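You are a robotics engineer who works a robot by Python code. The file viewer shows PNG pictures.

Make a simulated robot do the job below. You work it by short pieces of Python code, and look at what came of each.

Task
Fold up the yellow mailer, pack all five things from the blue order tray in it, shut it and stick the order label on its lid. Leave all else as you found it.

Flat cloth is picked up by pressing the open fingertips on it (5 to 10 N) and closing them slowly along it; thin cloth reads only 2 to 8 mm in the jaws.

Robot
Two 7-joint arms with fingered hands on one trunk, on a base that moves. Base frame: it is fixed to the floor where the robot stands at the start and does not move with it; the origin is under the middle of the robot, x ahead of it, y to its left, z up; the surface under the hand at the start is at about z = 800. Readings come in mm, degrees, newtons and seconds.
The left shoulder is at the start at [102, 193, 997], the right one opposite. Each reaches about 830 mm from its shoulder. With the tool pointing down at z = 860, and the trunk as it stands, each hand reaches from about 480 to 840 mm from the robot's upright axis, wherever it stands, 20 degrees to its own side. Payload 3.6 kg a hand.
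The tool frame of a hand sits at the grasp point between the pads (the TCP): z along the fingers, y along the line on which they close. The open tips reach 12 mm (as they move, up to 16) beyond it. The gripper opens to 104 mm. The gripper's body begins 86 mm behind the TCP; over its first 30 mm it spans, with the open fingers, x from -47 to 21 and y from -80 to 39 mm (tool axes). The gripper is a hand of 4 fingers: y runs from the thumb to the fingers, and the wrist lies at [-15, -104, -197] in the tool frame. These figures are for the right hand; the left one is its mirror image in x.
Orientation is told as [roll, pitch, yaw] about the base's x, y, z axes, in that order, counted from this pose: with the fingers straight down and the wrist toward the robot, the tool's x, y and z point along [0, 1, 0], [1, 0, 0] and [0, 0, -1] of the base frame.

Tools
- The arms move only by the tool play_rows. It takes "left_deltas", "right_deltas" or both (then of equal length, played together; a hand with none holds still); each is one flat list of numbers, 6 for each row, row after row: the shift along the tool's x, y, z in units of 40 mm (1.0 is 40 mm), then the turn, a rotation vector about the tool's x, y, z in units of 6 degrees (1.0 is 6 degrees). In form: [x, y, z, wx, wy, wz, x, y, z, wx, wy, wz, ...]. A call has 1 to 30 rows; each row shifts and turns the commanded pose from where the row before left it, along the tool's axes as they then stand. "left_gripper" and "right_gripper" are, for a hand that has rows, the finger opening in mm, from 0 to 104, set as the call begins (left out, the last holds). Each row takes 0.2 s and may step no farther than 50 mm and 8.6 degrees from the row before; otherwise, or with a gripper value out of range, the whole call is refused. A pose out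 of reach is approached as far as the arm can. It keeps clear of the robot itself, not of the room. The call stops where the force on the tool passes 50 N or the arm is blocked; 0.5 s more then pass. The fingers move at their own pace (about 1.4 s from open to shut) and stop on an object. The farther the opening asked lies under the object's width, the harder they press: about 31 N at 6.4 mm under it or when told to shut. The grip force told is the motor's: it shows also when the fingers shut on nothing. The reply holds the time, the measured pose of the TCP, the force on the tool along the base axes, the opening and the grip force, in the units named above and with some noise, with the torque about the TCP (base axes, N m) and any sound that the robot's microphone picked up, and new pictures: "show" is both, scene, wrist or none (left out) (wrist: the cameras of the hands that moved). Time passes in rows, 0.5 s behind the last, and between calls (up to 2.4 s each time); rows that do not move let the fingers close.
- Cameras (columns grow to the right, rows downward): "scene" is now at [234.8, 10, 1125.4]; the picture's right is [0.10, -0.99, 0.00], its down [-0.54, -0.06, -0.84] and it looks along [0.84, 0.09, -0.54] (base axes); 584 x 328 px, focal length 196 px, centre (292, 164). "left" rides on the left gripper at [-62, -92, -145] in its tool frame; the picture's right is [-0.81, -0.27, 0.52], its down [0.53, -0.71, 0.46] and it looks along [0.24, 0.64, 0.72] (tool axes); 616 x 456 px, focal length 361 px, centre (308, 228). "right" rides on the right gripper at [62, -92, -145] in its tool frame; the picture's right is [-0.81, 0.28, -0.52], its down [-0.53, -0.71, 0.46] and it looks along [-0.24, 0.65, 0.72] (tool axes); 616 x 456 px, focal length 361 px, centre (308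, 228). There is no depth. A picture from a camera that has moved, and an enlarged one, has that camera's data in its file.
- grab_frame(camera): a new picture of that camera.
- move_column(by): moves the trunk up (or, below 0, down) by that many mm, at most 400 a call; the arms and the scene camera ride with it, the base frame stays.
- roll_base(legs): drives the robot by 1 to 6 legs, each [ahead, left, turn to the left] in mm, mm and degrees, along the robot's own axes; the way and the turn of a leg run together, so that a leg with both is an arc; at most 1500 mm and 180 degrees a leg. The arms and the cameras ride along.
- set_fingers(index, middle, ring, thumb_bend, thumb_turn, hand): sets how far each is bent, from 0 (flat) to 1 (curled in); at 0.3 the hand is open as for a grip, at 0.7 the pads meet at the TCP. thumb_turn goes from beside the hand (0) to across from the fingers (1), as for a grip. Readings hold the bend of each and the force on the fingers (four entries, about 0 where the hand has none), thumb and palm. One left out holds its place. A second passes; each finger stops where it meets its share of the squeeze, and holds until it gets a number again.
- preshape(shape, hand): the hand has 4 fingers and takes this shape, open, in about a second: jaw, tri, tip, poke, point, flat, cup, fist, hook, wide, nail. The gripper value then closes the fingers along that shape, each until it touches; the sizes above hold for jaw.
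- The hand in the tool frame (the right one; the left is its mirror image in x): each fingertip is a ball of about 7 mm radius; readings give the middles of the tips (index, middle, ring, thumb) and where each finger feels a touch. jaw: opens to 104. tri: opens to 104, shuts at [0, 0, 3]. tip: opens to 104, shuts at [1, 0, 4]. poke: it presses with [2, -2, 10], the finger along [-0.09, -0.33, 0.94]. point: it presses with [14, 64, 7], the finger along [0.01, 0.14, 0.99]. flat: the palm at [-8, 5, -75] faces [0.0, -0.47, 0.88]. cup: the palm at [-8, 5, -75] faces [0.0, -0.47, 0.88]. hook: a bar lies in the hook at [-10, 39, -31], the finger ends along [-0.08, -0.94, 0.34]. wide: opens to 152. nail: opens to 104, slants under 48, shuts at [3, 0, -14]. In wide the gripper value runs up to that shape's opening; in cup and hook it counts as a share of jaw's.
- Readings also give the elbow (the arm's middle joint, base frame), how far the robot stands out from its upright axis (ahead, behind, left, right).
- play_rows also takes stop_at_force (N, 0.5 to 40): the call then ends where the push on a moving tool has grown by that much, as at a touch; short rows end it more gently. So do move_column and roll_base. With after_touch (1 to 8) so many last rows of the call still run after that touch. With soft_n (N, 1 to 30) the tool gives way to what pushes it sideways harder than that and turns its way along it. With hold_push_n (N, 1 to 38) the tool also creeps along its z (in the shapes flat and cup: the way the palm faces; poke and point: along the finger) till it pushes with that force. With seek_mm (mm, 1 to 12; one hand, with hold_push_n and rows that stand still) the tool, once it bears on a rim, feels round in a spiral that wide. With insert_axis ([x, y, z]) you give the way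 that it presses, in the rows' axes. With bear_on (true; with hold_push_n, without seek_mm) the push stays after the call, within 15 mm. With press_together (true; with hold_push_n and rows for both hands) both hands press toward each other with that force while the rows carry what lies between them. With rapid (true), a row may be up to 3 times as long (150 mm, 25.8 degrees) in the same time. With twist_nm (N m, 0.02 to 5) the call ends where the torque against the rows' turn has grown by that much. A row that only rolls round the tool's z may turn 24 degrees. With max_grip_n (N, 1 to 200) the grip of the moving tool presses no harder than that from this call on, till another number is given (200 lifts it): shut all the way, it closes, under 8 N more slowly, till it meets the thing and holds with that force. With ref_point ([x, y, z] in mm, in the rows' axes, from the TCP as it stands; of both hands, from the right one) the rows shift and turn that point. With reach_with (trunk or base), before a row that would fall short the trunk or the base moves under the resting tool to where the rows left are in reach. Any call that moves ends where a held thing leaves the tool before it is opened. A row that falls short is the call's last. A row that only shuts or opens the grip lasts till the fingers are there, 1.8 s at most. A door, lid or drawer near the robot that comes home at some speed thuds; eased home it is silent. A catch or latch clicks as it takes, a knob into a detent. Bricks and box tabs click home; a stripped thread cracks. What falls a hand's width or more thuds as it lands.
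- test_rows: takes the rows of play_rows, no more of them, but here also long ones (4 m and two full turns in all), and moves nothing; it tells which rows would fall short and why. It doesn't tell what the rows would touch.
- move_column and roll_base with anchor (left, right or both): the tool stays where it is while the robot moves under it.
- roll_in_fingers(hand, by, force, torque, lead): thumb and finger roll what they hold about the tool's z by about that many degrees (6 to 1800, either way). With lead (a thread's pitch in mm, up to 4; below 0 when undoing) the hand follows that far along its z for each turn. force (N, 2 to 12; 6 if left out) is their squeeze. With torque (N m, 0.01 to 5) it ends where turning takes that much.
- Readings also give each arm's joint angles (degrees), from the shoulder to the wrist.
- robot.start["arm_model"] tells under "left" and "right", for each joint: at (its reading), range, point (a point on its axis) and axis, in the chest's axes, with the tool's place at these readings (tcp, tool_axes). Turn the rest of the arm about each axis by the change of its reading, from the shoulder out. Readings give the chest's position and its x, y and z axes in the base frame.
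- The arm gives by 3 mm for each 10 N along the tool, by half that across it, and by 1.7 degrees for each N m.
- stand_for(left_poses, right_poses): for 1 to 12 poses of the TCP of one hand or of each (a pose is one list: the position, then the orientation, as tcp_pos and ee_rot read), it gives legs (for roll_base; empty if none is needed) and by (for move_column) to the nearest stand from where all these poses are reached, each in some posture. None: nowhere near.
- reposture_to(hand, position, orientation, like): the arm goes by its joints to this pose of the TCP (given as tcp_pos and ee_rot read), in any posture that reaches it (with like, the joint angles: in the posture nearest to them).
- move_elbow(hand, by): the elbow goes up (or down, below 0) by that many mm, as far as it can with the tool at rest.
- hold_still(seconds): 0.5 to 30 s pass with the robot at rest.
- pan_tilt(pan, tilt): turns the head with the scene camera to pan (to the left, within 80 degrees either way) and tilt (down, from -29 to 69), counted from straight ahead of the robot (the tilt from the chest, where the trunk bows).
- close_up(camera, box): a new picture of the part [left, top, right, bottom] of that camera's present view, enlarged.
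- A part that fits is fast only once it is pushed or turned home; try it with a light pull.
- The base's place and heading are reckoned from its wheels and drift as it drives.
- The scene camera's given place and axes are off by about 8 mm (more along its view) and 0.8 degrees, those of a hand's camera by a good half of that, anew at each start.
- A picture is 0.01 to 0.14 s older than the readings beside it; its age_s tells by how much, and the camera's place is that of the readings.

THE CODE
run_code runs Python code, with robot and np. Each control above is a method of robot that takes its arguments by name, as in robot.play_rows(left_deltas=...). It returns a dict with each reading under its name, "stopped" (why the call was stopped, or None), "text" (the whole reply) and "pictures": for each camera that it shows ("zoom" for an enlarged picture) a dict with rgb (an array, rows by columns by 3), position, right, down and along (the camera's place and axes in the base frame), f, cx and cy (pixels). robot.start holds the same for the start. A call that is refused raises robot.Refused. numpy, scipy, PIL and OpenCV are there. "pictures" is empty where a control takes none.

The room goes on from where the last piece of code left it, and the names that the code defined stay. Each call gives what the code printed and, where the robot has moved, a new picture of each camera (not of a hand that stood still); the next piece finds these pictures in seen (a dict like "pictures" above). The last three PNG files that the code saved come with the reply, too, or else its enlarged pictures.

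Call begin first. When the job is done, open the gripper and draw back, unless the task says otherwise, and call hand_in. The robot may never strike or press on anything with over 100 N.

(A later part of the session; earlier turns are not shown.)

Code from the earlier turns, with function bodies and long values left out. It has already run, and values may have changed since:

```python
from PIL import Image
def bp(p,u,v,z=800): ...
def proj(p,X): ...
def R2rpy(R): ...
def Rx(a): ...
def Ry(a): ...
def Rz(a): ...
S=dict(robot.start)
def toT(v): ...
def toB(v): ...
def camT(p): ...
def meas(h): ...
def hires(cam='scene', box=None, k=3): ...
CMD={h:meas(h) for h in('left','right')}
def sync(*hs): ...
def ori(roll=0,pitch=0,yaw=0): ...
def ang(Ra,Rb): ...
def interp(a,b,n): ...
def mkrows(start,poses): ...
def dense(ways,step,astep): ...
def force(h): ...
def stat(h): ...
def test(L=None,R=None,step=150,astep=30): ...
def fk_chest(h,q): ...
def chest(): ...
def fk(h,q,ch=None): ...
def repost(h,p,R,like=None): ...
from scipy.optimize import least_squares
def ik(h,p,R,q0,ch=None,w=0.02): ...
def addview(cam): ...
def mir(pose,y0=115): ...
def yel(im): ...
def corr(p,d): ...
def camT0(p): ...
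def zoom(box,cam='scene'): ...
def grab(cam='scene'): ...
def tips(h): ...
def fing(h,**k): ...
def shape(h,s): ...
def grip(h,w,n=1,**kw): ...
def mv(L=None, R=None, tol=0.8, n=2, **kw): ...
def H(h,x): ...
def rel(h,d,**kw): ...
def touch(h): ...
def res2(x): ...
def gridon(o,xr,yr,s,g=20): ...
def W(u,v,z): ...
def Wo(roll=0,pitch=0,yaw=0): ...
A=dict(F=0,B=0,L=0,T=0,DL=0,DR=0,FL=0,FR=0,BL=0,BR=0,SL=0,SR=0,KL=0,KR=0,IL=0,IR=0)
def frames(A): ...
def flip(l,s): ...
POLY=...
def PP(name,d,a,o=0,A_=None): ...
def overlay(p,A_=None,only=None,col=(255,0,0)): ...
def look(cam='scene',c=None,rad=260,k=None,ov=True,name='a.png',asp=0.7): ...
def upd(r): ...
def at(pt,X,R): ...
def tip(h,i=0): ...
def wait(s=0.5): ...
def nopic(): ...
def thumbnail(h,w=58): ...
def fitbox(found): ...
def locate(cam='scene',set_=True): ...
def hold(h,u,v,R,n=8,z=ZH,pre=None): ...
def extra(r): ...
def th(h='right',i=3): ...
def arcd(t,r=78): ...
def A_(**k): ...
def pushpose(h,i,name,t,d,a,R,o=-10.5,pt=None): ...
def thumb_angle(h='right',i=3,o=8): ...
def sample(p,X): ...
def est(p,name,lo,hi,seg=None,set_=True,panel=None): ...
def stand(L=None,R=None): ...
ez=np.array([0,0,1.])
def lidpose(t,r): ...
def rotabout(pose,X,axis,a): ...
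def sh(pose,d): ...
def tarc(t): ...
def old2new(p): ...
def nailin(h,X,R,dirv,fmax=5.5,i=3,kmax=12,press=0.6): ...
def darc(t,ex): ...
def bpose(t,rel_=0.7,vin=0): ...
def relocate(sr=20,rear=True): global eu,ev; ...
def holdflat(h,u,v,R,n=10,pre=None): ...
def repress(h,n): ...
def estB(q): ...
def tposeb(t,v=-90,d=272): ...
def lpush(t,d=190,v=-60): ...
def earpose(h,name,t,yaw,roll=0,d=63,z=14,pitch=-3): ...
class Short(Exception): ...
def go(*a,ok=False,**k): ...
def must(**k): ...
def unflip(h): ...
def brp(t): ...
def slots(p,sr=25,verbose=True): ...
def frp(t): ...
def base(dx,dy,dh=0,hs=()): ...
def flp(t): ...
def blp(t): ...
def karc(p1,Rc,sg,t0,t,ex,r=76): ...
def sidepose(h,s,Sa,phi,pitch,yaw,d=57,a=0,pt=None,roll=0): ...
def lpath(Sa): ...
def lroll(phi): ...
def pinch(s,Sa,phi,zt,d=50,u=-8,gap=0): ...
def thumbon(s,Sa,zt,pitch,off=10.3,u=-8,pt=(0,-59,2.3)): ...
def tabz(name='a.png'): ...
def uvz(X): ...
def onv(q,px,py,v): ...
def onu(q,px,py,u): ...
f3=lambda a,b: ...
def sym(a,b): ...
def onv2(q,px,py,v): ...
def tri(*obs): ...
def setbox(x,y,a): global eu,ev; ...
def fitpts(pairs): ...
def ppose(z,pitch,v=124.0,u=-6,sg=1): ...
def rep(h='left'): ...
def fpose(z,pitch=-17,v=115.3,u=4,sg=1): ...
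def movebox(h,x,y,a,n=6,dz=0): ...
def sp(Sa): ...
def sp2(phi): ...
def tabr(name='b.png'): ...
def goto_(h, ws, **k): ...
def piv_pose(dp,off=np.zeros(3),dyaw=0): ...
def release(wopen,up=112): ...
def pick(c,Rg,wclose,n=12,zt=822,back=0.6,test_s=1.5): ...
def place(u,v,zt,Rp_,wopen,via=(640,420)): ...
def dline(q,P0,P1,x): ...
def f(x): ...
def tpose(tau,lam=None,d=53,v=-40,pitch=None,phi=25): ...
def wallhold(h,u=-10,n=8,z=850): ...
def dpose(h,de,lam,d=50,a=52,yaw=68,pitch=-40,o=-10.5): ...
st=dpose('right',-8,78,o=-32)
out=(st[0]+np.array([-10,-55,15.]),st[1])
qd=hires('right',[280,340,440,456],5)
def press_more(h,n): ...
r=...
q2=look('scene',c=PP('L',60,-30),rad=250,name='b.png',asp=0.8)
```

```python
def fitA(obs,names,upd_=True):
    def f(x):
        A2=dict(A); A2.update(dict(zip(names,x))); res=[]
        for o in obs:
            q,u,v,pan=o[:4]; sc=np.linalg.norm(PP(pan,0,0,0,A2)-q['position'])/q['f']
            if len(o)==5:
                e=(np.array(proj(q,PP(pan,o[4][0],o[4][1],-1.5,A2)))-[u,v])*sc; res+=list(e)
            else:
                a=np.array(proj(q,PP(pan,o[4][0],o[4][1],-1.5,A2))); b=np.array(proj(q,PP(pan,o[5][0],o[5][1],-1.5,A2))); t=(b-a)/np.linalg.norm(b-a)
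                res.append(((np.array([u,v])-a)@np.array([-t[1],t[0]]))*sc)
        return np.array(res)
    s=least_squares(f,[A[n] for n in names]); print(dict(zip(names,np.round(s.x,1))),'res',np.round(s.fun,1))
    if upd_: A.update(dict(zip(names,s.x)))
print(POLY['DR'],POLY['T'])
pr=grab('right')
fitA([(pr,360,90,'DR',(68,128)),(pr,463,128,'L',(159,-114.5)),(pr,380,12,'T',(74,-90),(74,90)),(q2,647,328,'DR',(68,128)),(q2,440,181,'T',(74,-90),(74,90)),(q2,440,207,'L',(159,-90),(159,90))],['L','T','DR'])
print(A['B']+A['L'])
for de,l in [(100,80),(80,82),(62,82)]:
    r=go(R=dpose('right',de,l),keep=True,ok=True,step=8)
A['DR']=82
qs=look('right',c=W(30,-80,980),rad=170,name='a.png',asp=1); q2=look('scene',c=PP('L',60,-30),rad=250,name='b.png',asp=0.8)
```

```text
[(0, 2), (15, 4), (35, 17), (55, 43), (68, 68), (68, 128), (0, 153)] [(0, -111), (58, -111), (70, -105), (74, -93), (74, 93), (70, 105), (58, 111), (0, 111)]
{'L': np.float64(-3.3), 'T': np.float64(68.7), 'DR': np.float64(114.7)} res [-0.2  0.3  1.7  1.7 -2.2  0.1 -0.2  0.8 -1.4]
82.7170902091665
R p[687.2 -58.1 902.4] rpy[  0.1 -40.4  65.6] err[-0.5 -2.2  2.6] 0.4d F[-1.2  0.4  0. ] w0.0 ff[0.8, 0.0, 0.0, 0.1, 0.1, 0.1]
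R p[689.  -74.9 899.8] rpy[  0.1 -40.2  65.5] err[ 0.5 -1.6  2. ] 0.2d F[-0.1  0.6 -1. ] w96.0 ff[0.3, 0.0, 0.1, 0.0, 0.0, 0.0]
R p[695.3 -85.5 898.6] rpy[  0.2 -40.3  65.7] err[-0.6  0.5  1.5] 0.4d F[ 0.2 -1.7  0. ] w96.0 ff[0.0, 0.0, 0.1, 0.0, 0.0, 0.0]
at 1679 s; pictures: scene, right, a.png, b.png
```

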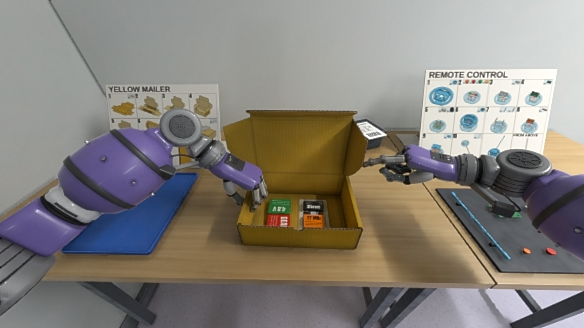

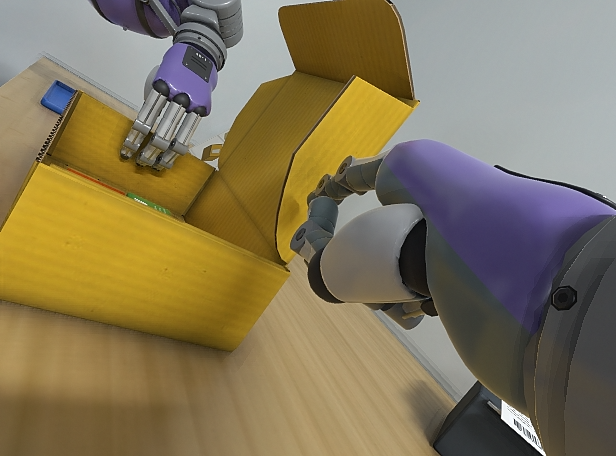

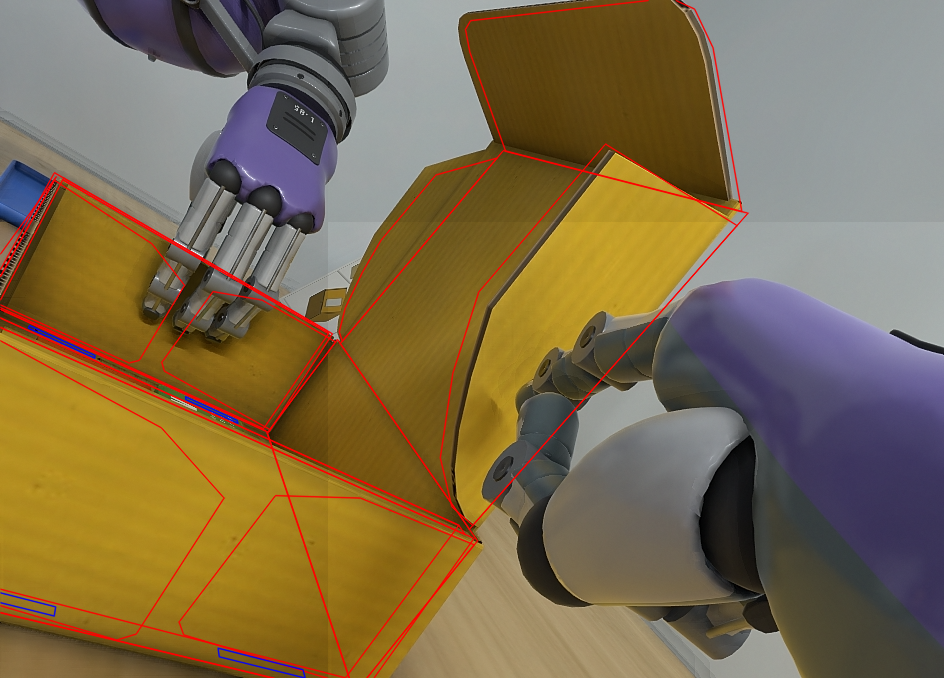

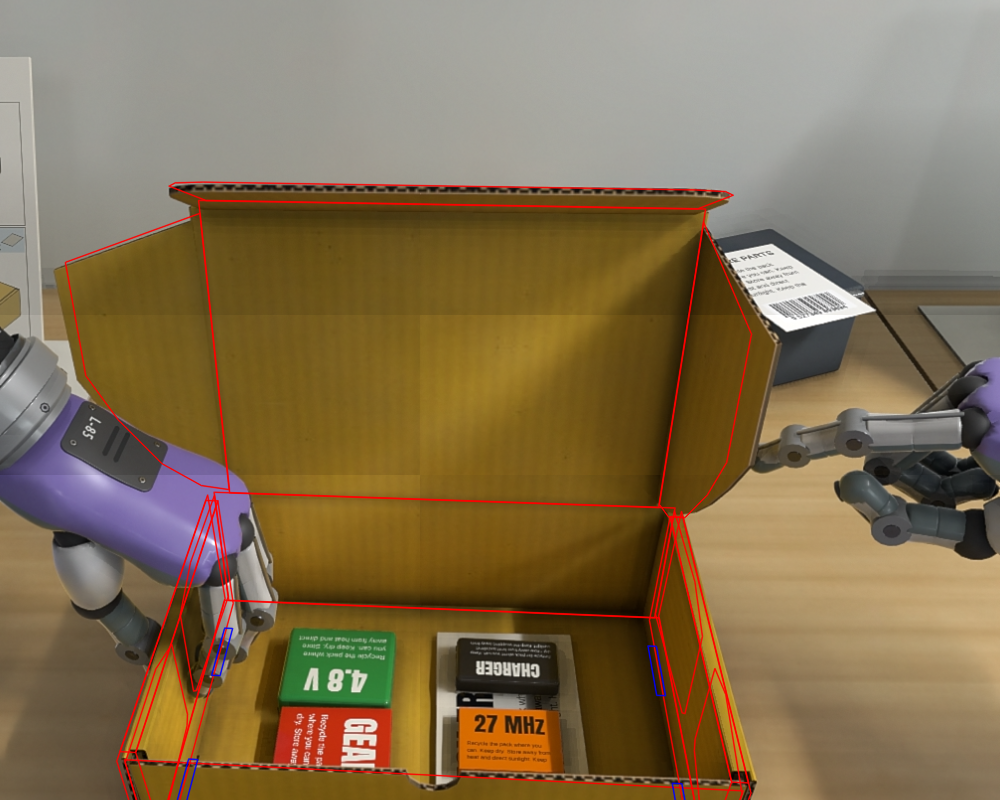

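```python
fitA([(qs,612,153,'DR',(68,128)),(qs,741,207,'L',(159,-114.5)),(q2,778,340,'DR',(68,128)),(q2,440,188,'T',(74,-90),(74,90)),(q2,440,208,'L',(159,-90),(159,90))],['L','T','DR'])
for de,l in [(90,84),(110,82),(124,80),(133,78)]:
    r=go(R=dpose('right',de,l),keep=True,ok=True,step=8)
A['DR']=130; A['L']=79-A['B']
qs=look('right',c=W(30,-80,980),rad=170,name='a.png',asp=1); q2=look('scene',c=PP('L',60,-30),rad=250,name='b.png',asp=0.8)
```

```text
{'L': np.float64(-1.4), 'T': np.float64(67.4), 'DR': np.float64(74.3)} res [ 1.1 -1.8  1.3 -0.4 -0.   1.   0.  -0.5]
R p[684.2 -66.5 899.2] rpy[  0.1 -40.3  65.5] err[ 0.1 -3.3  2.1] 0.3d F[ 0.2 -0.8 -0.2] w0.0 ff[0.8, 0.0, 0.0, 0.1, 0.1, 0.0]
R p[685.2 -47.9 900.5] rpy[  0.2 -40.4  65.5] err[ 0.3 -3.1  1.4] 0.4d F[ 0.4 -1.4 -0.2] w95.9 ff[1.4, 0.0, 0.0, 0.0, 0.1, 0.0]
R p[691.  -35.7 902.1] rpy[  0.2 -40.3  65.5] err[-1.3 -2.1  2. ] 0.3d F[-0.8 -2.  -0.5] w95.9 ff[2.3, 0.1, 0.0, 0.0, 0.0, 0.0]
R p[698.5 -29.1 901.5] rpy[  0.  -40.4  65.7] err[ 0.2 -2.4  0.9] 0.4d F[-0.5 -3.1  0.7] w0.0 ff[2.6, 0.1, 0.1, 0.0, 0.0, 0.0]
at 1684 s; pictures: scene, right, a.png, b.png
```

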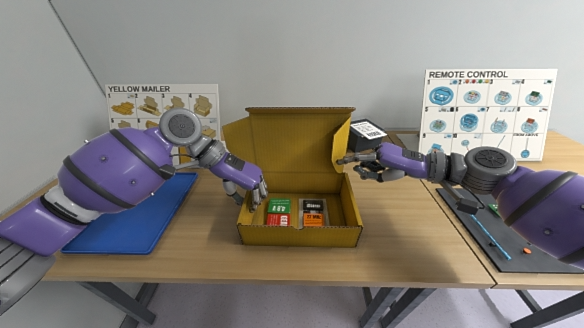

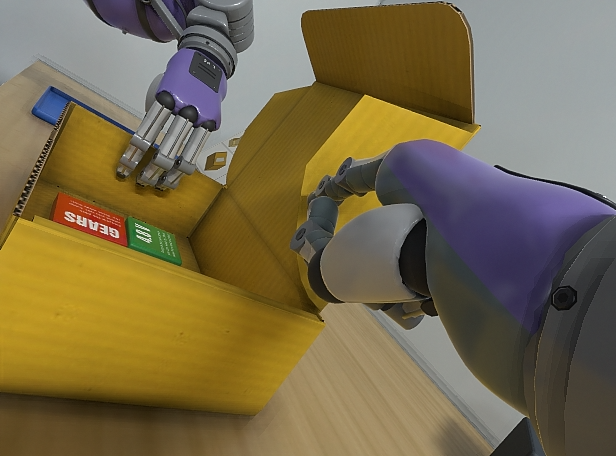

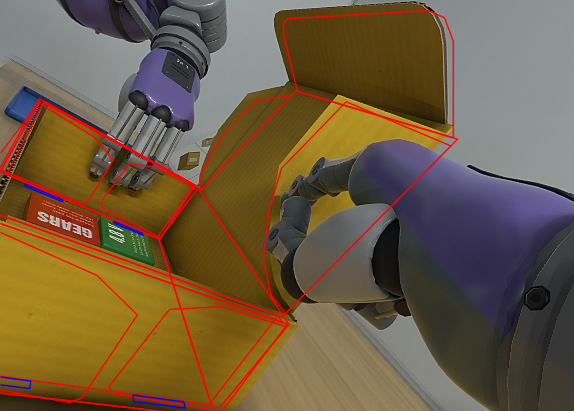

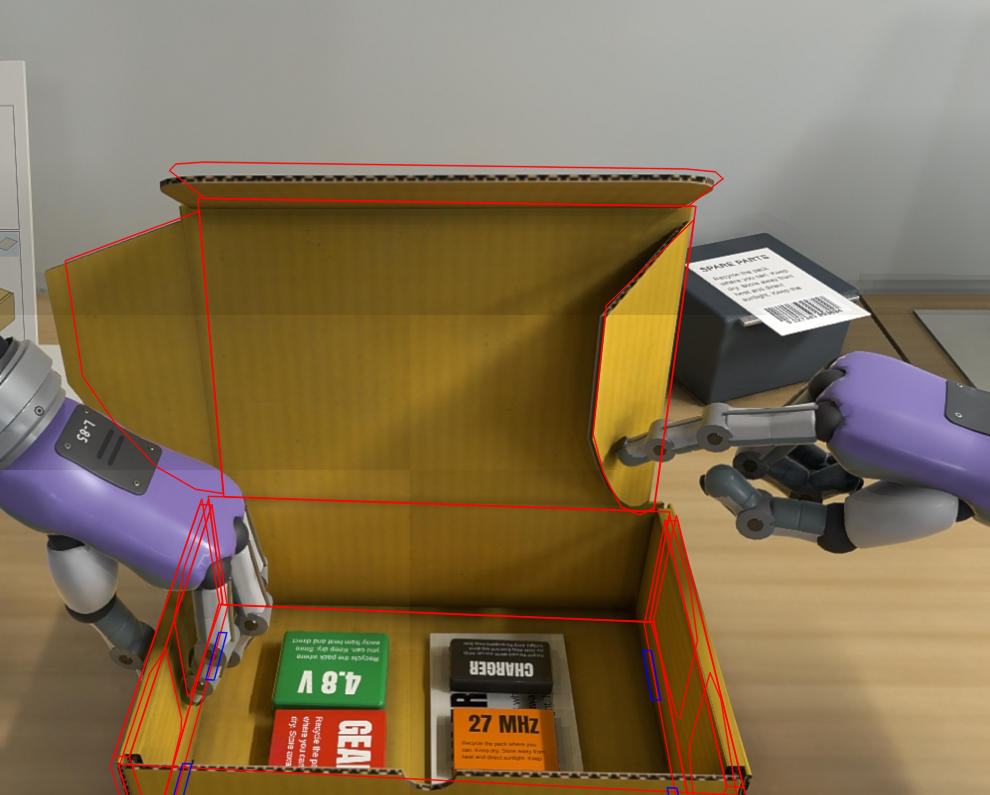

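```python
for de,l in [(115,80),(95,82),(72,82)]:
    r=go(R=dpose('right',de,l),keep=True,ok=True,step=8)
p,R_=meas('right'); mv(R=(p+np.array([-25,-45,15.]),R_),n=0)
A['DR']=87; A['L']=83-A['B']
qs=look('right',c=W(20,-80,940),rad=210,name='a.png',asp=1); q2=look('scene',c=PP('L',30,-10),rad=270,name='b.png',asp=0.9)
print(stat('left'))
```

```text
R p[688.6 -43.1 903.4] rpy[  0.1 -40.2  65.5] err[-1.1 -1.9  2.9] 0.2d F[0.3 0.2 0.6] w96.0 ff[0.5, 0.0, 0.1, 0.1, 0.1, 0.0]
R p[684.8 -61.2 896.6] rpy[  0.1 -40.1  65.5] err[-0.4 -1.4 -0.2] 0.1d F[-0.   0.5  0. ] w0.0 ff[0.0, 0.1, 0.0, 0.0, 0.0, 0.1]
R p[690.1 -79.1 896.7] rpy[  0.1 -40.1  65.5] err[-0.9  0.1 -0.4] 0.1d F[-0.7  0.3 -0.5] w0.0 ff[0.1, 0.0, 0.0, 0.0, 0.1, 0.1]
R p[ 665.7 -126.7  913.5] rpy[ -0.  -40.1  65.5] err[ 0.6 -2.5  1.8] 0.1d F[-0.3 -0.1  0.1] w0.0 ff[0.0, 0.0, 0.0, 0.1, 0.0, 0.0]
L p[650.6 234.8 850.9] rpy[  0.2  -0.2 -92. ] err[ 0.9 -1.   3.3] 0.5d F[ 2.5  0.4 11.4] w3.7 ff[17.7, 9.2, 2.9, 0.1, 30.4, 0.0]
at 1688 s; pictures: scene, right, a.png, b.png
```

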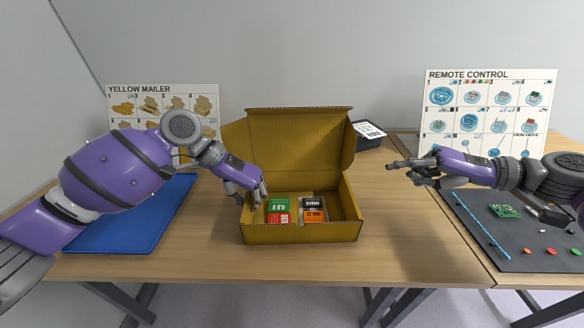

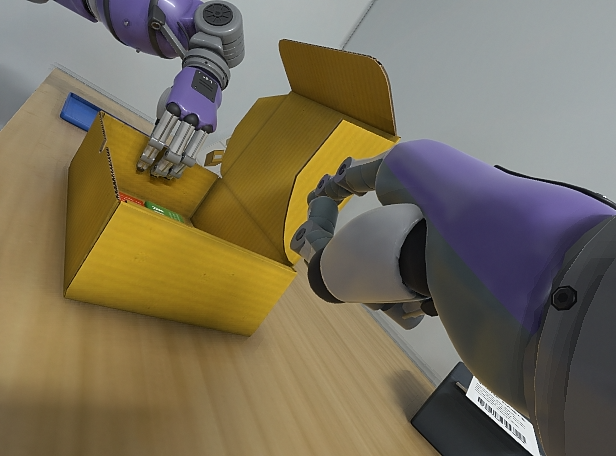

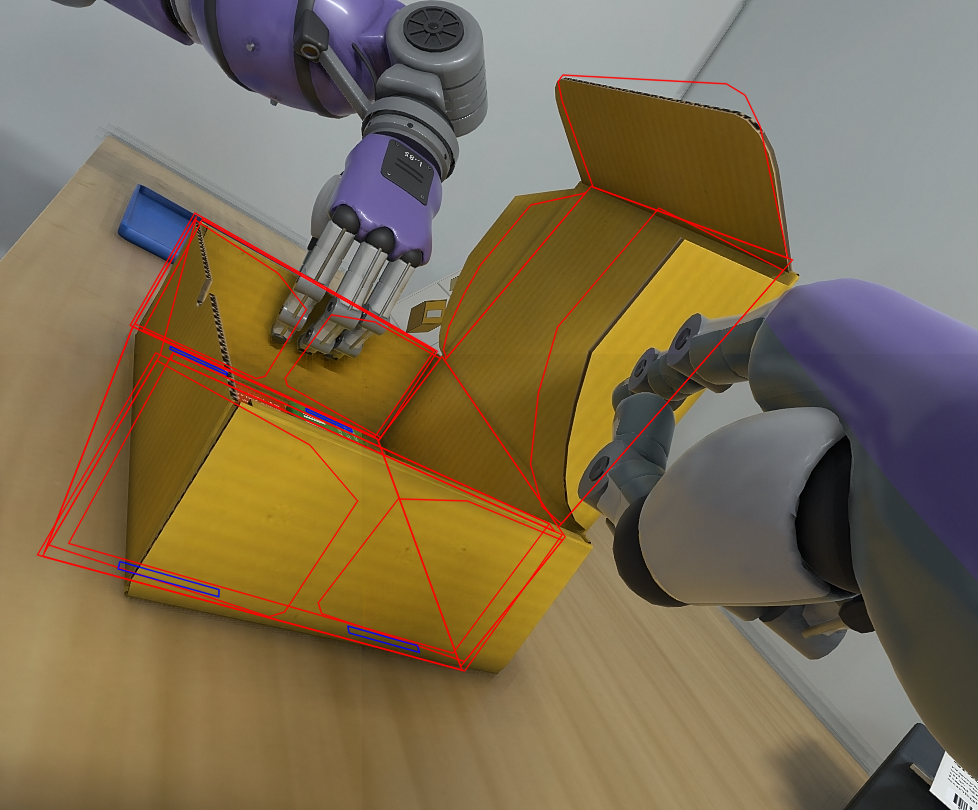

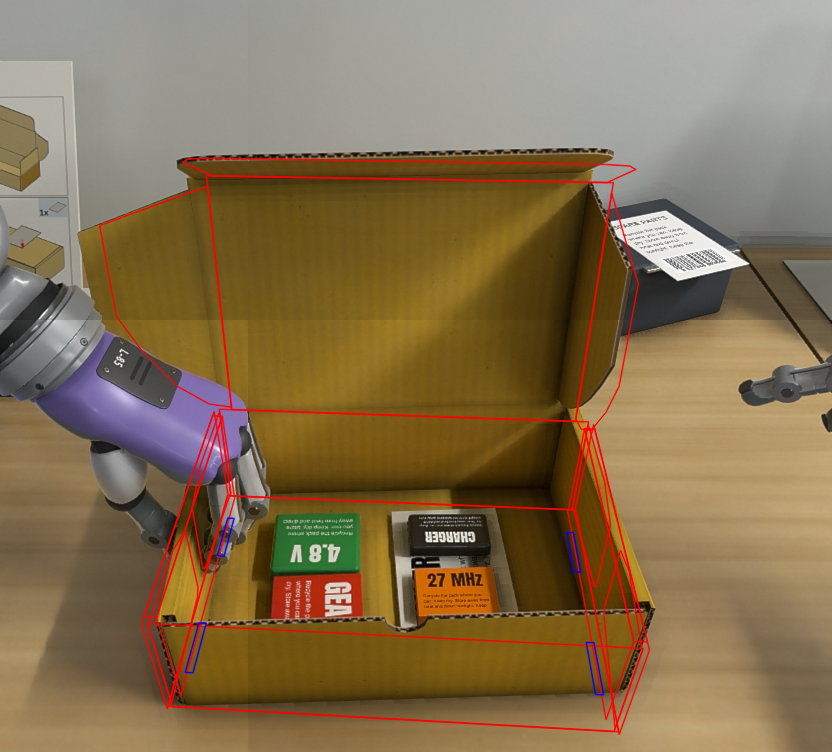

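```python
for a,b in [((qs,127,595),(q2,622,690)),((qs,237,403),(q2,652,605)),((qs,591,544),(q2,577,410)),((qs,196,219),(q2,158,622))]:
    X,res=tri(a,b); print(np.round(X,1),np.round(uvz(X),1),np.round(res,1))
print(np.round(bp(qs,498,673,799.6),1),np.round(bp(qs,127,595,799.6),1),np.round(bp(q2,622,690,799.6),1),np.round(bp(q2,182,705,799.6),1))
```

```text
[591.8 -17.3 801.2] [ -55.9 -132.4  801.2] [0. 0.]
[590.5 -17.6 880.4] [ -57.2 -132.7  880.4] [0.9 0.9]
[752.1 -10.3 879.3] [ 103.9 -118.5  879.3] [2.1 2.1]
[577.1 233.6 880.5] [-81.4 117.7 880.5] [0.5 0.5]
[756.4  -7.6 799.6] [592.4 -15.  799.6] [592.8 -17.8 799.6] [579.4 234.4 799.6]
at 1688 s; pictures: none, as the robot has not moved
```

```python
x,y,a=fitpts([((-82,-126.5),(592.2,-16.5)),((82,-126.5),(756.4,-7.6)),((-82,125.5),(578.5,234.2))]); setbox(x,y,a)
fitA([(qs,683,240,'DR',(68,128)),(qs,592,353,'DR',(68,68)),(qs,799,276,'L',(159,-114.5)),(q2,630,268,'DR',(68,128)),(q2,615,368,'DR',(68,68)),(q2,400,155,'T',(74,-90),(74,90)),(qs,650,95,'T',(74,-90),(74,90)),(q2,400,180,'L',(159,-90),(159,90)),(q2,78,234,'DL',(68,-128))],['L','T','DR','DL'])
Image.fromarray(overlay(qs)).save('a.png'); Image.fromarray(overlay(q2)).save('b.png')
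```

```text
res [[-0.3, 0.4], [0.2, 0.1], [0.1, -0.5]]
BX [667.3 114.    3.2]
{'L': np.float64(-0.1), 'T': np.float64(66.8), 'DR': np.float64(84.0), 'DL': np.float64(0.7)} res [ 1.8  1.5  1.2  4.  -0.2 -1.2 -0.9  1.1 -3.1 -1.2  1.8 -3.2 -5.  -1.7 -1.2]
at 1688 s; pictures: a.png, b.png
```

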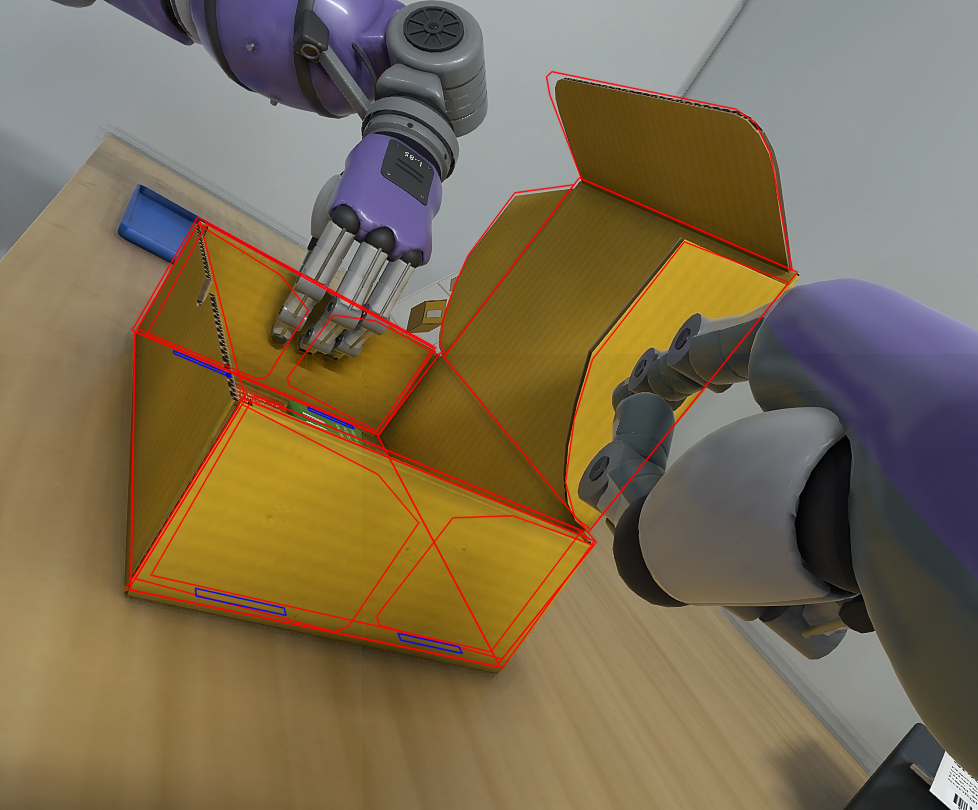

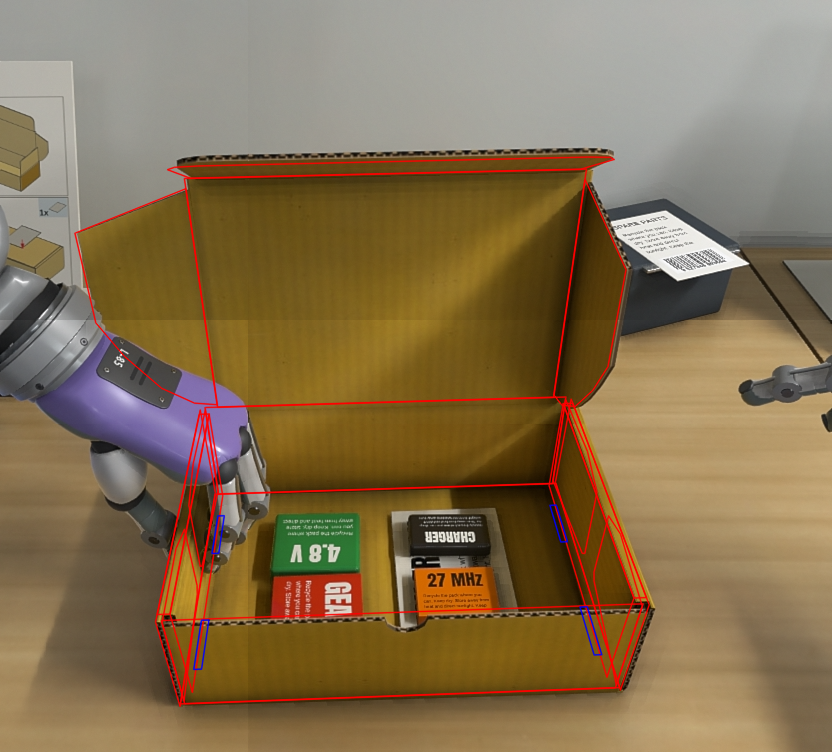

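```python
press_more('left',15)
sync('right')
mv(R=[dpose('right',70,86),dpose('right',84,86)],n=1,step=20)
ws=[dpose('right',de,l) for de,l in [(100,85),(115,83),(128,80),(139,78),(139,78),(128,80),(110,83),(90,84),(72,84)]]
r=go(R=ws,keep=True,ok=True,step=14)
p,R_=meas('right'); mv(R=(p+np.array([-25,-45,15.]),R_),n=0)
A['DR']=87
qs=look('right',c=W(20,-80,940),rad=210,name='a.png',asp=1); q2=look('scene',c=PP('L',30,-10),rad=270,name='b.png',asp=0.9)
print(stat('left'))
```

```text
L p[650.7 234.7 850.6] rpy[  0.2  -0.2 -92.2] err[ 1.1 -1.1  5.9] 0.4d F[-0.2  2.1 16.2] w4.0 ff[17.9, 9.3, 2.8, 0.0, 32.0, 0.0]
R p[715.7 -62.6 893. ] rpy[ -0.2 -40.2  71.5] err[ 0.9  1.3 -1.7] 0.3d F[ 0.3 -0.   0. ] w0.0 ff[0.1, 0.0, 0.1, 0.0, 0.1, 0.1]
R p[724.5 -67.2 894.1] rpy[  0.1 -39.9  71. ] err[ 2.8  6.  -1.6] 0.2d F[ 0.1 -0.2  0.6] w0.0 ff[0.0, 0.0, 0.0, 0.0, 0.0, 0.0]
  !! short ['right']
R p[ 698.  -115.4  910. ] rpy[  0.1 -39.9  71. ] err[-1.5 -3.2  0.9] 0.0d F[-0.1 -0.4  0.2] w0.0 ff[0.0, 0.1, 0.0, 0.0, 0.0, 0.1]
L p[650.5 232.7 850.4] rpy[  0.3  -0.4 -92.1] err[ 0.9 -3.1  5.7] 0.6d F[-0.2  0.9 16.6] w3.9 ff[19.7, 9.0, 2.0, 0.0, 32.3, 0.1]
at 1694 s; pictures: scene, right, a.png, b.png
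```

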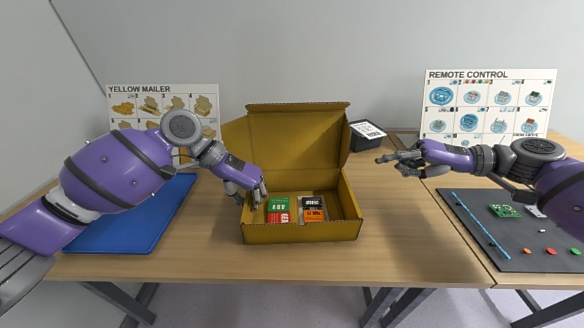

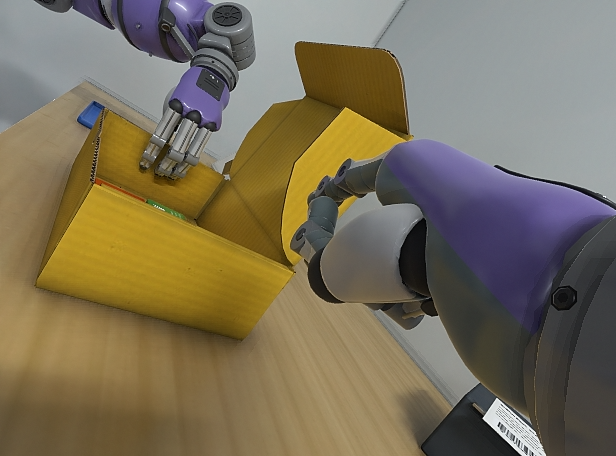

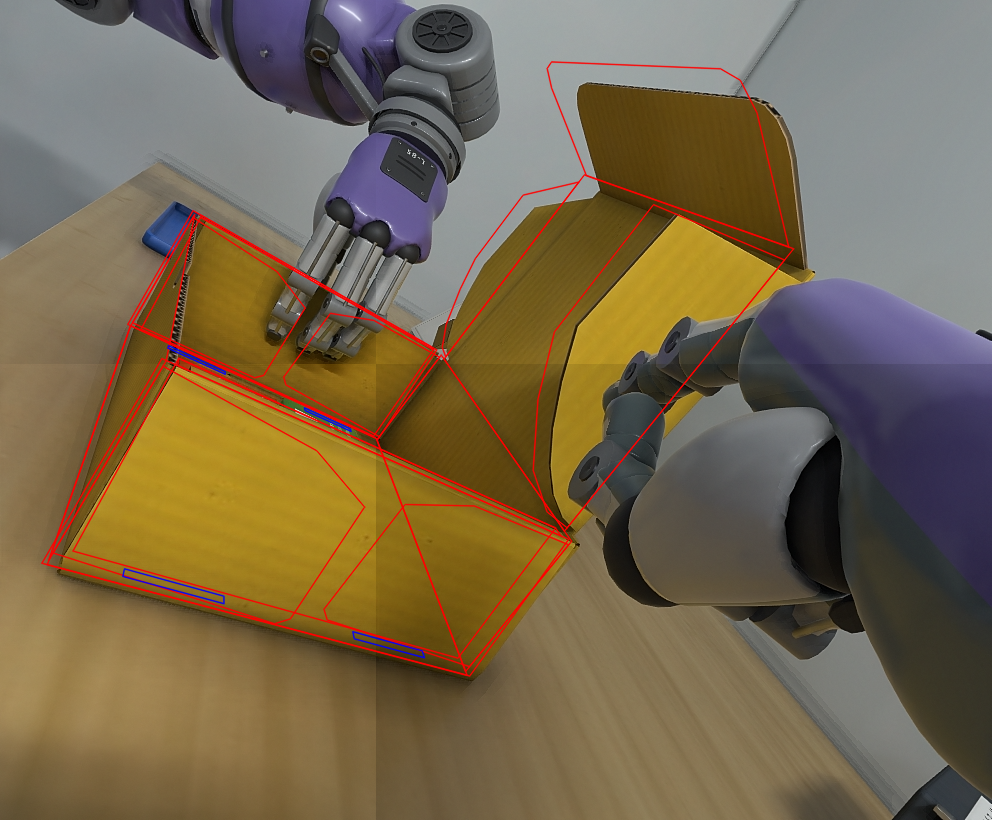

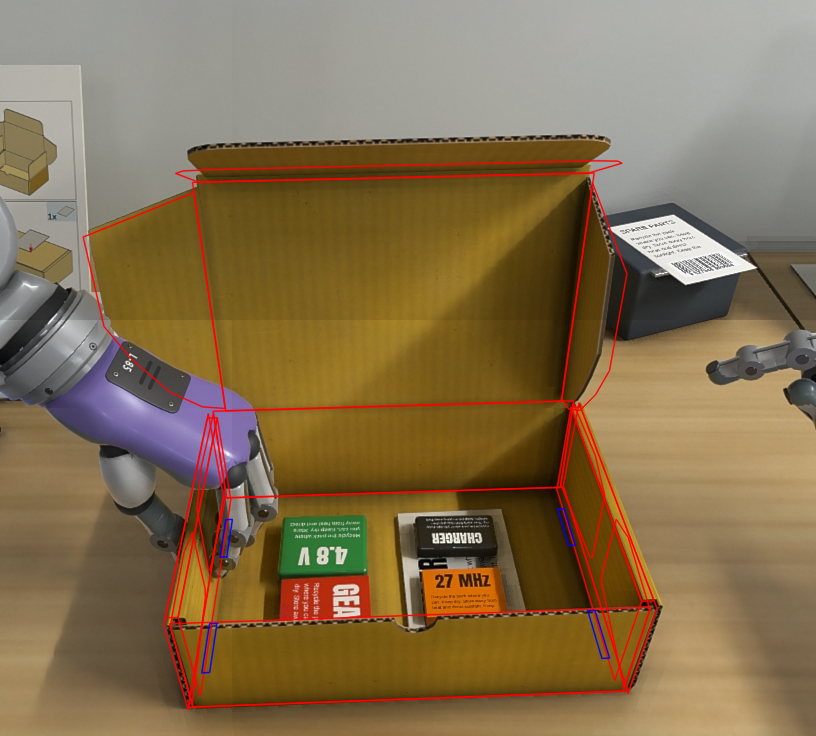

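```python
x,y,a=fitpts([((-82,-126.5),bp(qs,58,574,799.6)),((82,-126.5),bp(qs,473,680,799.6)),((-82,125.5),bp(q2,191,708,799.6)),((-82,-126.5),bp(q2,630,692,799.6))]); setbox(x,y,a)
fitA([(qs,677,216,'DR',(68,128)),(qs,578,325,'DR',(68,68)),(qs,815,273,'L',(159,-114.5)),(q2,611,253,'DR',(68,128)),(q2,400,140,'T',(74,-90),(74,90)),(qs,680,91,'T',(74,-90),(74,90)),(q2,400,175,'L',(159,-90),(159,90)),(q2,87,235,'DL',(68,-128))],['L','T','DR','DL'])
Image.fromarray(overlay(qs)).save('a.png'); Image.fromarray(overlay(q2)).save('b.png')
```

```text
res [[0.1, 1.7], [2.1, 0.8], [0.5, -0.9], [-2.7, -1.6]]
BX [669.5 115.3   3.9]
{'L': np.float64(-5.1), 'T': np.float64(67.7), 'DR': np.float64(91.6), 'DL': np.float64(4.8)} res [ 1.4 -0.2 -0.9  2.  -2.3  1.2 -0.9 -0.7  0.9 -2.  -4.5 -2.7 -2. ]
at 1694 s; pictures: a.png, b.png
```

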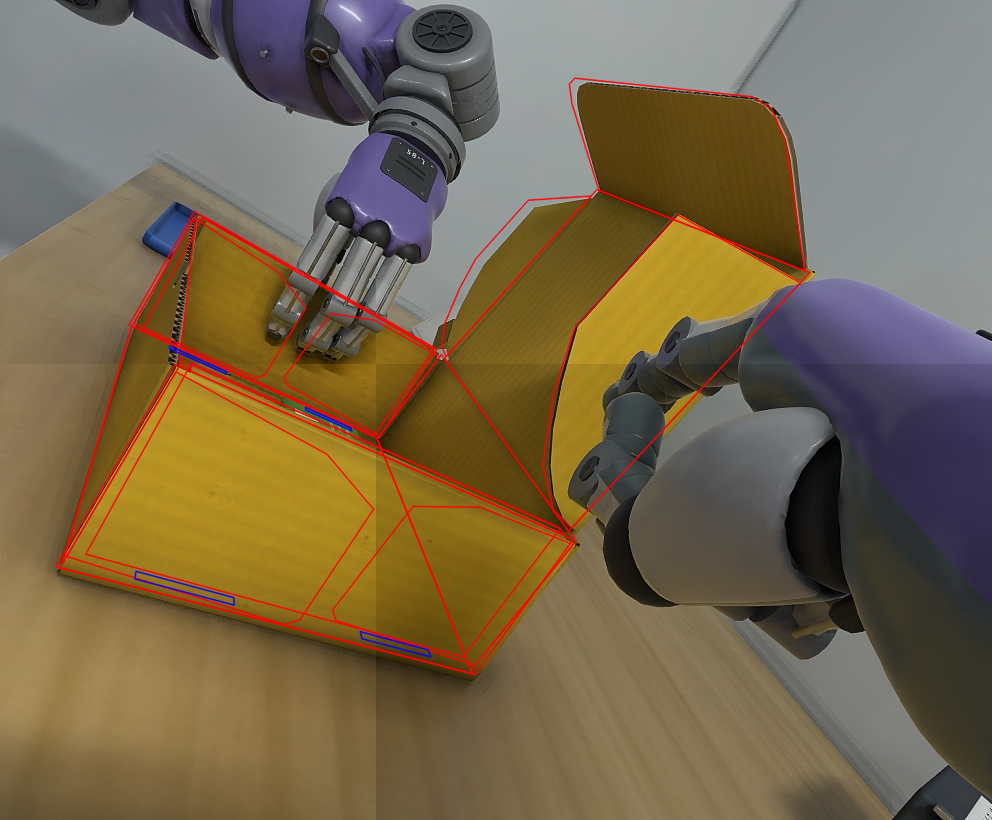

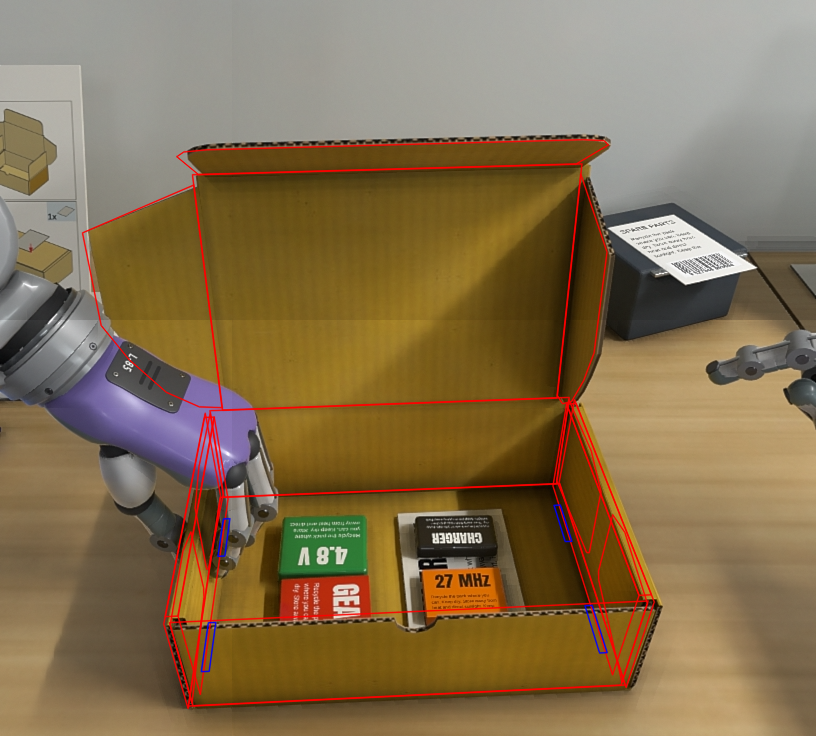

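```python
A['DL']=0
def fpose(z,v=-25,pitch=0,u=-81.5): return at([0,0,3],W(u,v,z),Wo(0,pitch,0))
sync('right')
w1=(np.array([630,-130,980.]),Wo(0,-20,45))
ws=[w1,fpose(960,-40),fpose(925),fpose(864)]
print(test(R=ws))
mv(R=[w1],n=0)
shape('right','jaw'); grip('right',44,4,max_grip_n=18)
mv(R=ws[1:3],n=1)
print(np.round([uvz(x) for x in tips('right')]))
qs=look('right',c=W(-60,-20,880),rad=150,name='a.png',asp=0.8)
```

```text
every row is in reach
right fingertips at the last pose, as now bent (base frame): [[660.0, -37.0, 865.0], [587.0, -51.0, 923.0], [582.0, -65.0, 928.0], [628.0, -28.0, 892.0]]
R p[ 631.2 -130.7  977.2] rpy[  0.1 -20.   49. ] err[ 1.2 -0.7 -2.8] 0.2d F[-0.3 -0.1 -0.4] w0.0 ff[0.0, 0.0, 0.0, 0.0, 0.0, 0.0]
R p[588.6  83.9 927.9] rpy[ 0.2 -0.2  3.9] err[-1.3 -0.9 -0.1] 0.3d F[-0.3 -0.7 -0.3] w44.7 ff[0.0, 0.0, 0.0, 0.0, 0.0, 0.1]
[[ -54.  -20.  923.]
 [ -54.  -37.  924.]
 [ -53.  -54.  928.]
 [-112.  -26.  924.]]
at 1702 s; pictures: scene, right, a.png
```

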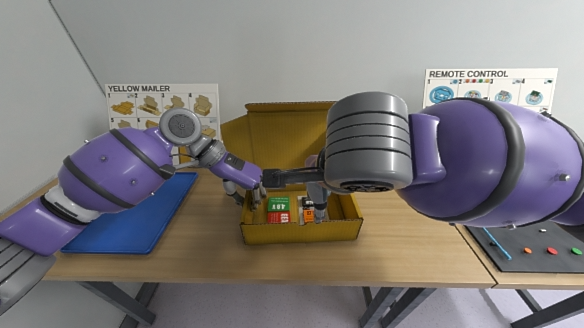

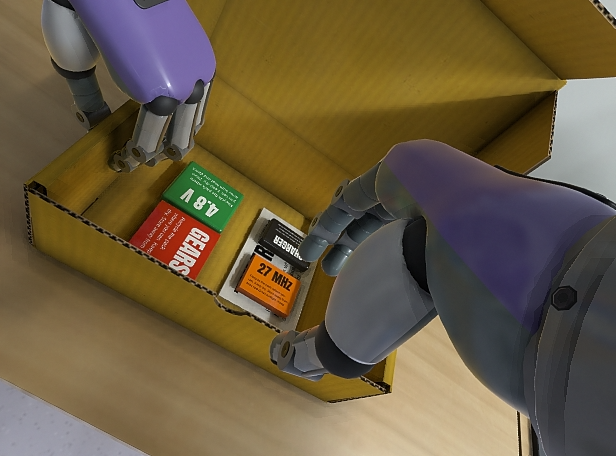

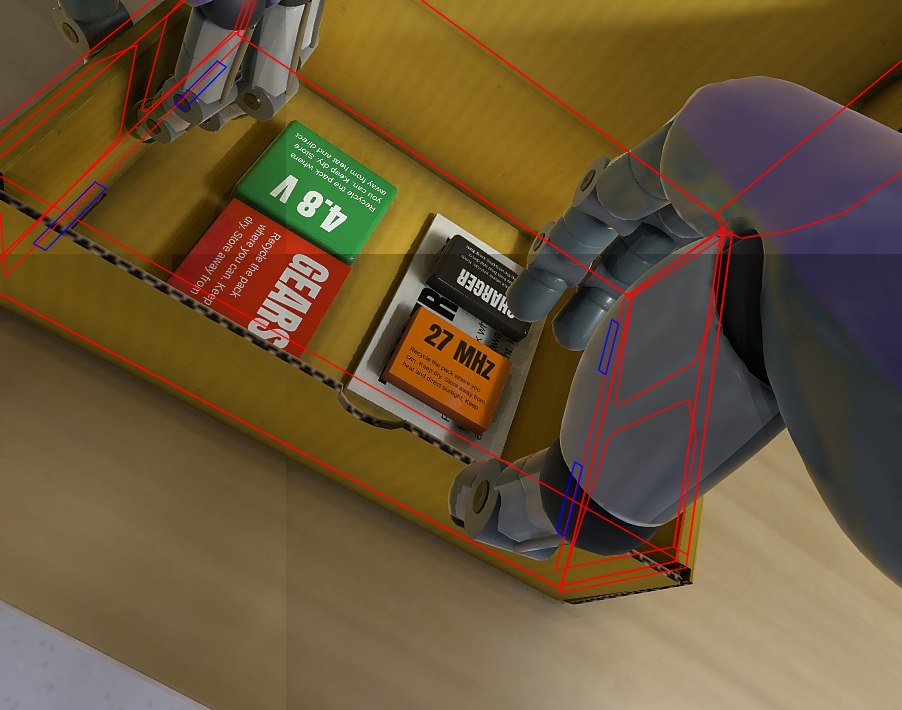

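```python
mv(R=fpose(864,u=-84.5),n=1,step=20)
grip('right',0,6,max_grip_n=22); sync('right'); rep('right')
# unload and open left
p,R_=meas('left'); go(L=(p+ez*0.5,R_),quiet=True,ok=True); grip('left',46,5)
press_more('right',12)
p,R_=meas('left'); goto_('left',[(p+ez*75,R_)],step=20)
print(stat('left'),stat('right'))
q2=look('scene',c=PP('L',30,40),rad=270,name='b.png',asp=0.9)
```

```text
R p[587.6  83.6 865.1] rpy[-0.4  0.3  3.7] err[ 0.7 -1.  -1.9] 0.5d F[ 0.5 -0.2 -0.3] w44.7 ff[0.0, 0.1, 0.1, 0.0, 0.1, 0.0]
[0.71, 0.7, 0.7, 0.71, 1.0] [-0.5, -6.8, 3.2] [[-79.0, -16.9, 860.9], [-78.5, -37.7, 861.6], [-77.7, -54.2, 864.6], [-90.9, -26.8, 861.7]] [12.0, 6.1, 3.7, 0.0, 21.9, 0.0] [-0.4 -0.7  0.1]
R p[588.   84.  863.9] rpy[-0.1  0.   4.1] err[0.7 0.7 7.1] 0.5d F[-3.3  0.6 13. ] w0.0 ff[12.9, 7.2, 2.9, 0.0, 24.9, 0.1]
  !! short ['left']
L p[653.  235.4 918.2] rpy[  0.1  -0.1 -92.2] err[0. 0. 0.] 0.0d F[-0.1  0.7 -0.7] w43.5 ff[0.0, 0.0, 0.0, 0.1, 0.0, 0.0] R p[588.   84.  863.9] rpy[-0.1  0.   4.1] err[0.7 0.7 7.1] 0.5d F[-1.7  0.3 11.6] w0.0 ff[13.1, 7.3, 3.0, 0.0, 24.8, 0.0]
at 1714 s; pictures: scene, right, left, b.png
```

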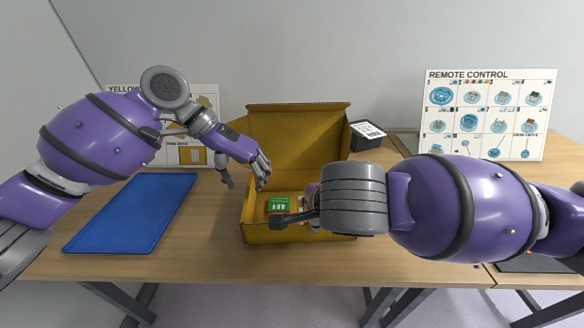

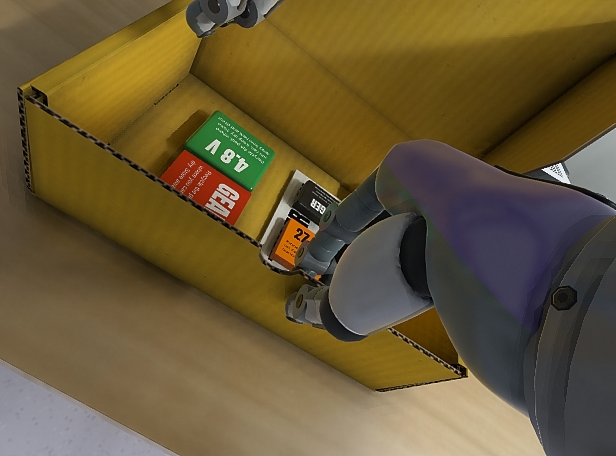

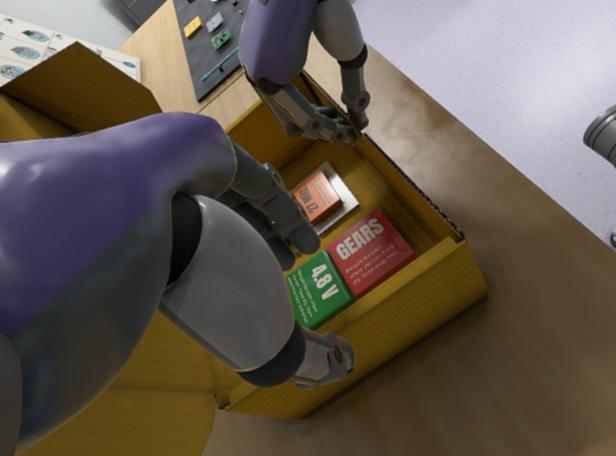

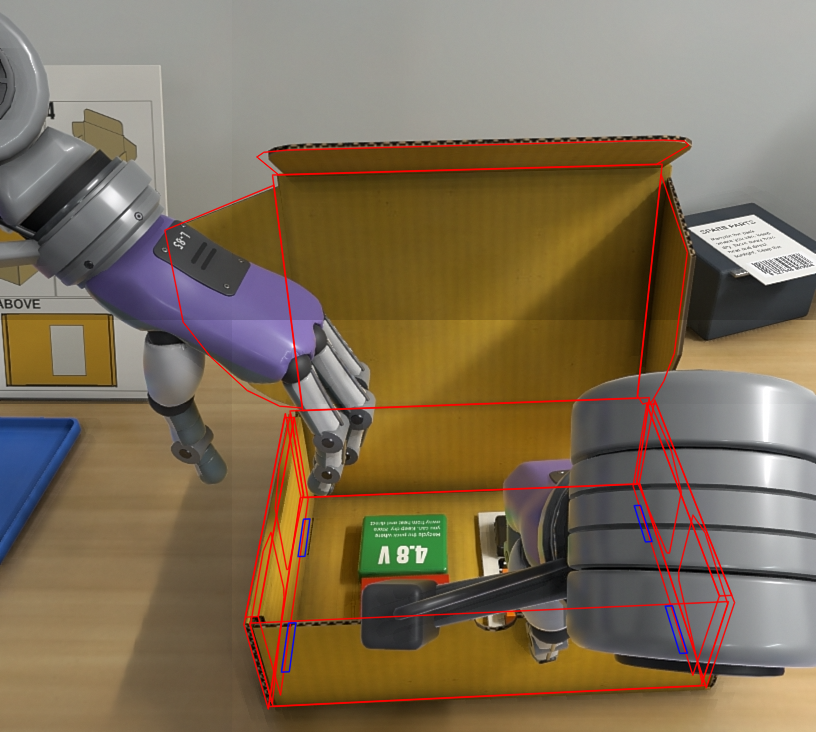

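```python
p,R_=meas('left'); mv(L=(p+np.array([0,70,20.]),R_),n=0)
shape('left','point'); print([np.round(tip('left',i)) for i in range(4)])
stL=dpose('left',0,81,o=-30)
outL=(stL[0]+np.array([-14,50,12.]),stL[1])
arcL=[dpose('left',de,l) for de,l in [(0,81),(15,89),(32,95),(50,93),(70,89),(90,85),(110,82),(124,80),(134,78)]]
sync('left')
wayL=[(np.array([700,335,915.]),outL[1]),outL,stL]
q0=S['left_joint angles']
for w in wayL+arcL:
    q0,e=ik('left',w[0],w[1],q0); J=fk('left',q0,chest())[2]
    print(np.round(uvz(w[0]+w[1]@tip('left'))), 'wrist',np.round(w[0]+w[1]@np.array([15,-104,-197.])),'cam',np.round(w[0]+w[1]@np.array([-62,-92,-145.])),np.round(q0),round(e,1),np.round(J[3]))
print(test(L=wayL+arcL))
```

```text
L p[650.4 304.5 940.3] rpy[  0.4  -0.3 -92.2] err[-2.6 -0.9  2.1] 0.4d F[0.4 0.2 0.3] w43.5 ff[0.0, 0.1, 0.1, 0.0, 0.0, 0.1]
[array([-15.,  65.,  -2.]), array([  9.,  -8., -54.]), array([ 25., -11., -56.]), array([-18.,  33., -28.])]
[ 50. 167. 958.] wrist [623. 527. 999.] cam [573. 455. 967.] [ 61.  47. -11.  85. 115. -66. -63.] 0.0 [342. 529. 929.]
[115. 215. 939.] wrist [685. 580. 980.] cam [634. 508. 948.] [ 78.  40. -15.  54. 113. -79. -78.] 0.0 [407. 501. 958.]
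[125. 164. 927.] wrist [699. 530. 968.] cam [648. 458. 936.] [ 77.  36. -17.  57. 111. -73. -76.] 0.0 [414. 482. 944.]
[106. 164. 930.] wrist [679. 528. 971.] cam [629. 456. 939.] [ 73.  38. -16.  65. 112. -71. -73.] 0.0 [394. 494. 934.]
[ 86. 166. 932.] wrist [659. 528. 973.] cam [608. 456. 941.] [ 68.  41. -14.  73. 113. -69. -70.] 0.0 [374. 505. 927.]
[ 65. 162. 931.] wrist [639. 524. 971.] cam [588. 452. 939.] [ 63.  43. -12.  79. 113. -67. -68.] 0.0 [354. 514. 920.]
[ 53. 155. 931.] wrist [627. 515. 971.] cam [577. 443. 939.] [ 60.  44. -11.  84. 113. -65. -66.] 0.0 [343. 518. 916.]
[ 45. 142. 933.] wrist [620. 501. 974.] cam [569. 429. 942.] [ 58.  44. -11.  88. 112. -63. -64.] 0.0 [337. 518. 913.]
[ 42. 125. 936.] wrist [618. 485. 977.] cam [568. 413. 945.] [ 58.  43. -13.  91. 111. -61. -61.] 0.0 [338. 516. 911.]
[ 45. 107. 939.] wrist [622. 467. 980.] cam [571. 395. 948.] [ 59.  42. -14.  92. 109. -59. -59.] 0.0 [344. 510. 909.]
[ 50.  95. 940.] wrist [628. 456. 981.] cam [578. 384. 948.] [ 61.  41. -16.  91. 107. -58. -58.] 0.0 [352. 504. 908.]
[ 56.  87. 940.] wrist [635. 448. 981.] cam [584. 376. 949.] [ 62.  40. -17.  90. 106. -58. -58.] 0.0 [359. 499. 908.]
every row is in reach
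left fingertips at the last pose, as now bent (base frame): [[748.0, 49.0, 938.0], [749.0, 142.0, 934.0], [764.0, 150.0, 932.0], [734.0, 88.0, 938.0]]
at 1716 s; pictures: scene, left
```

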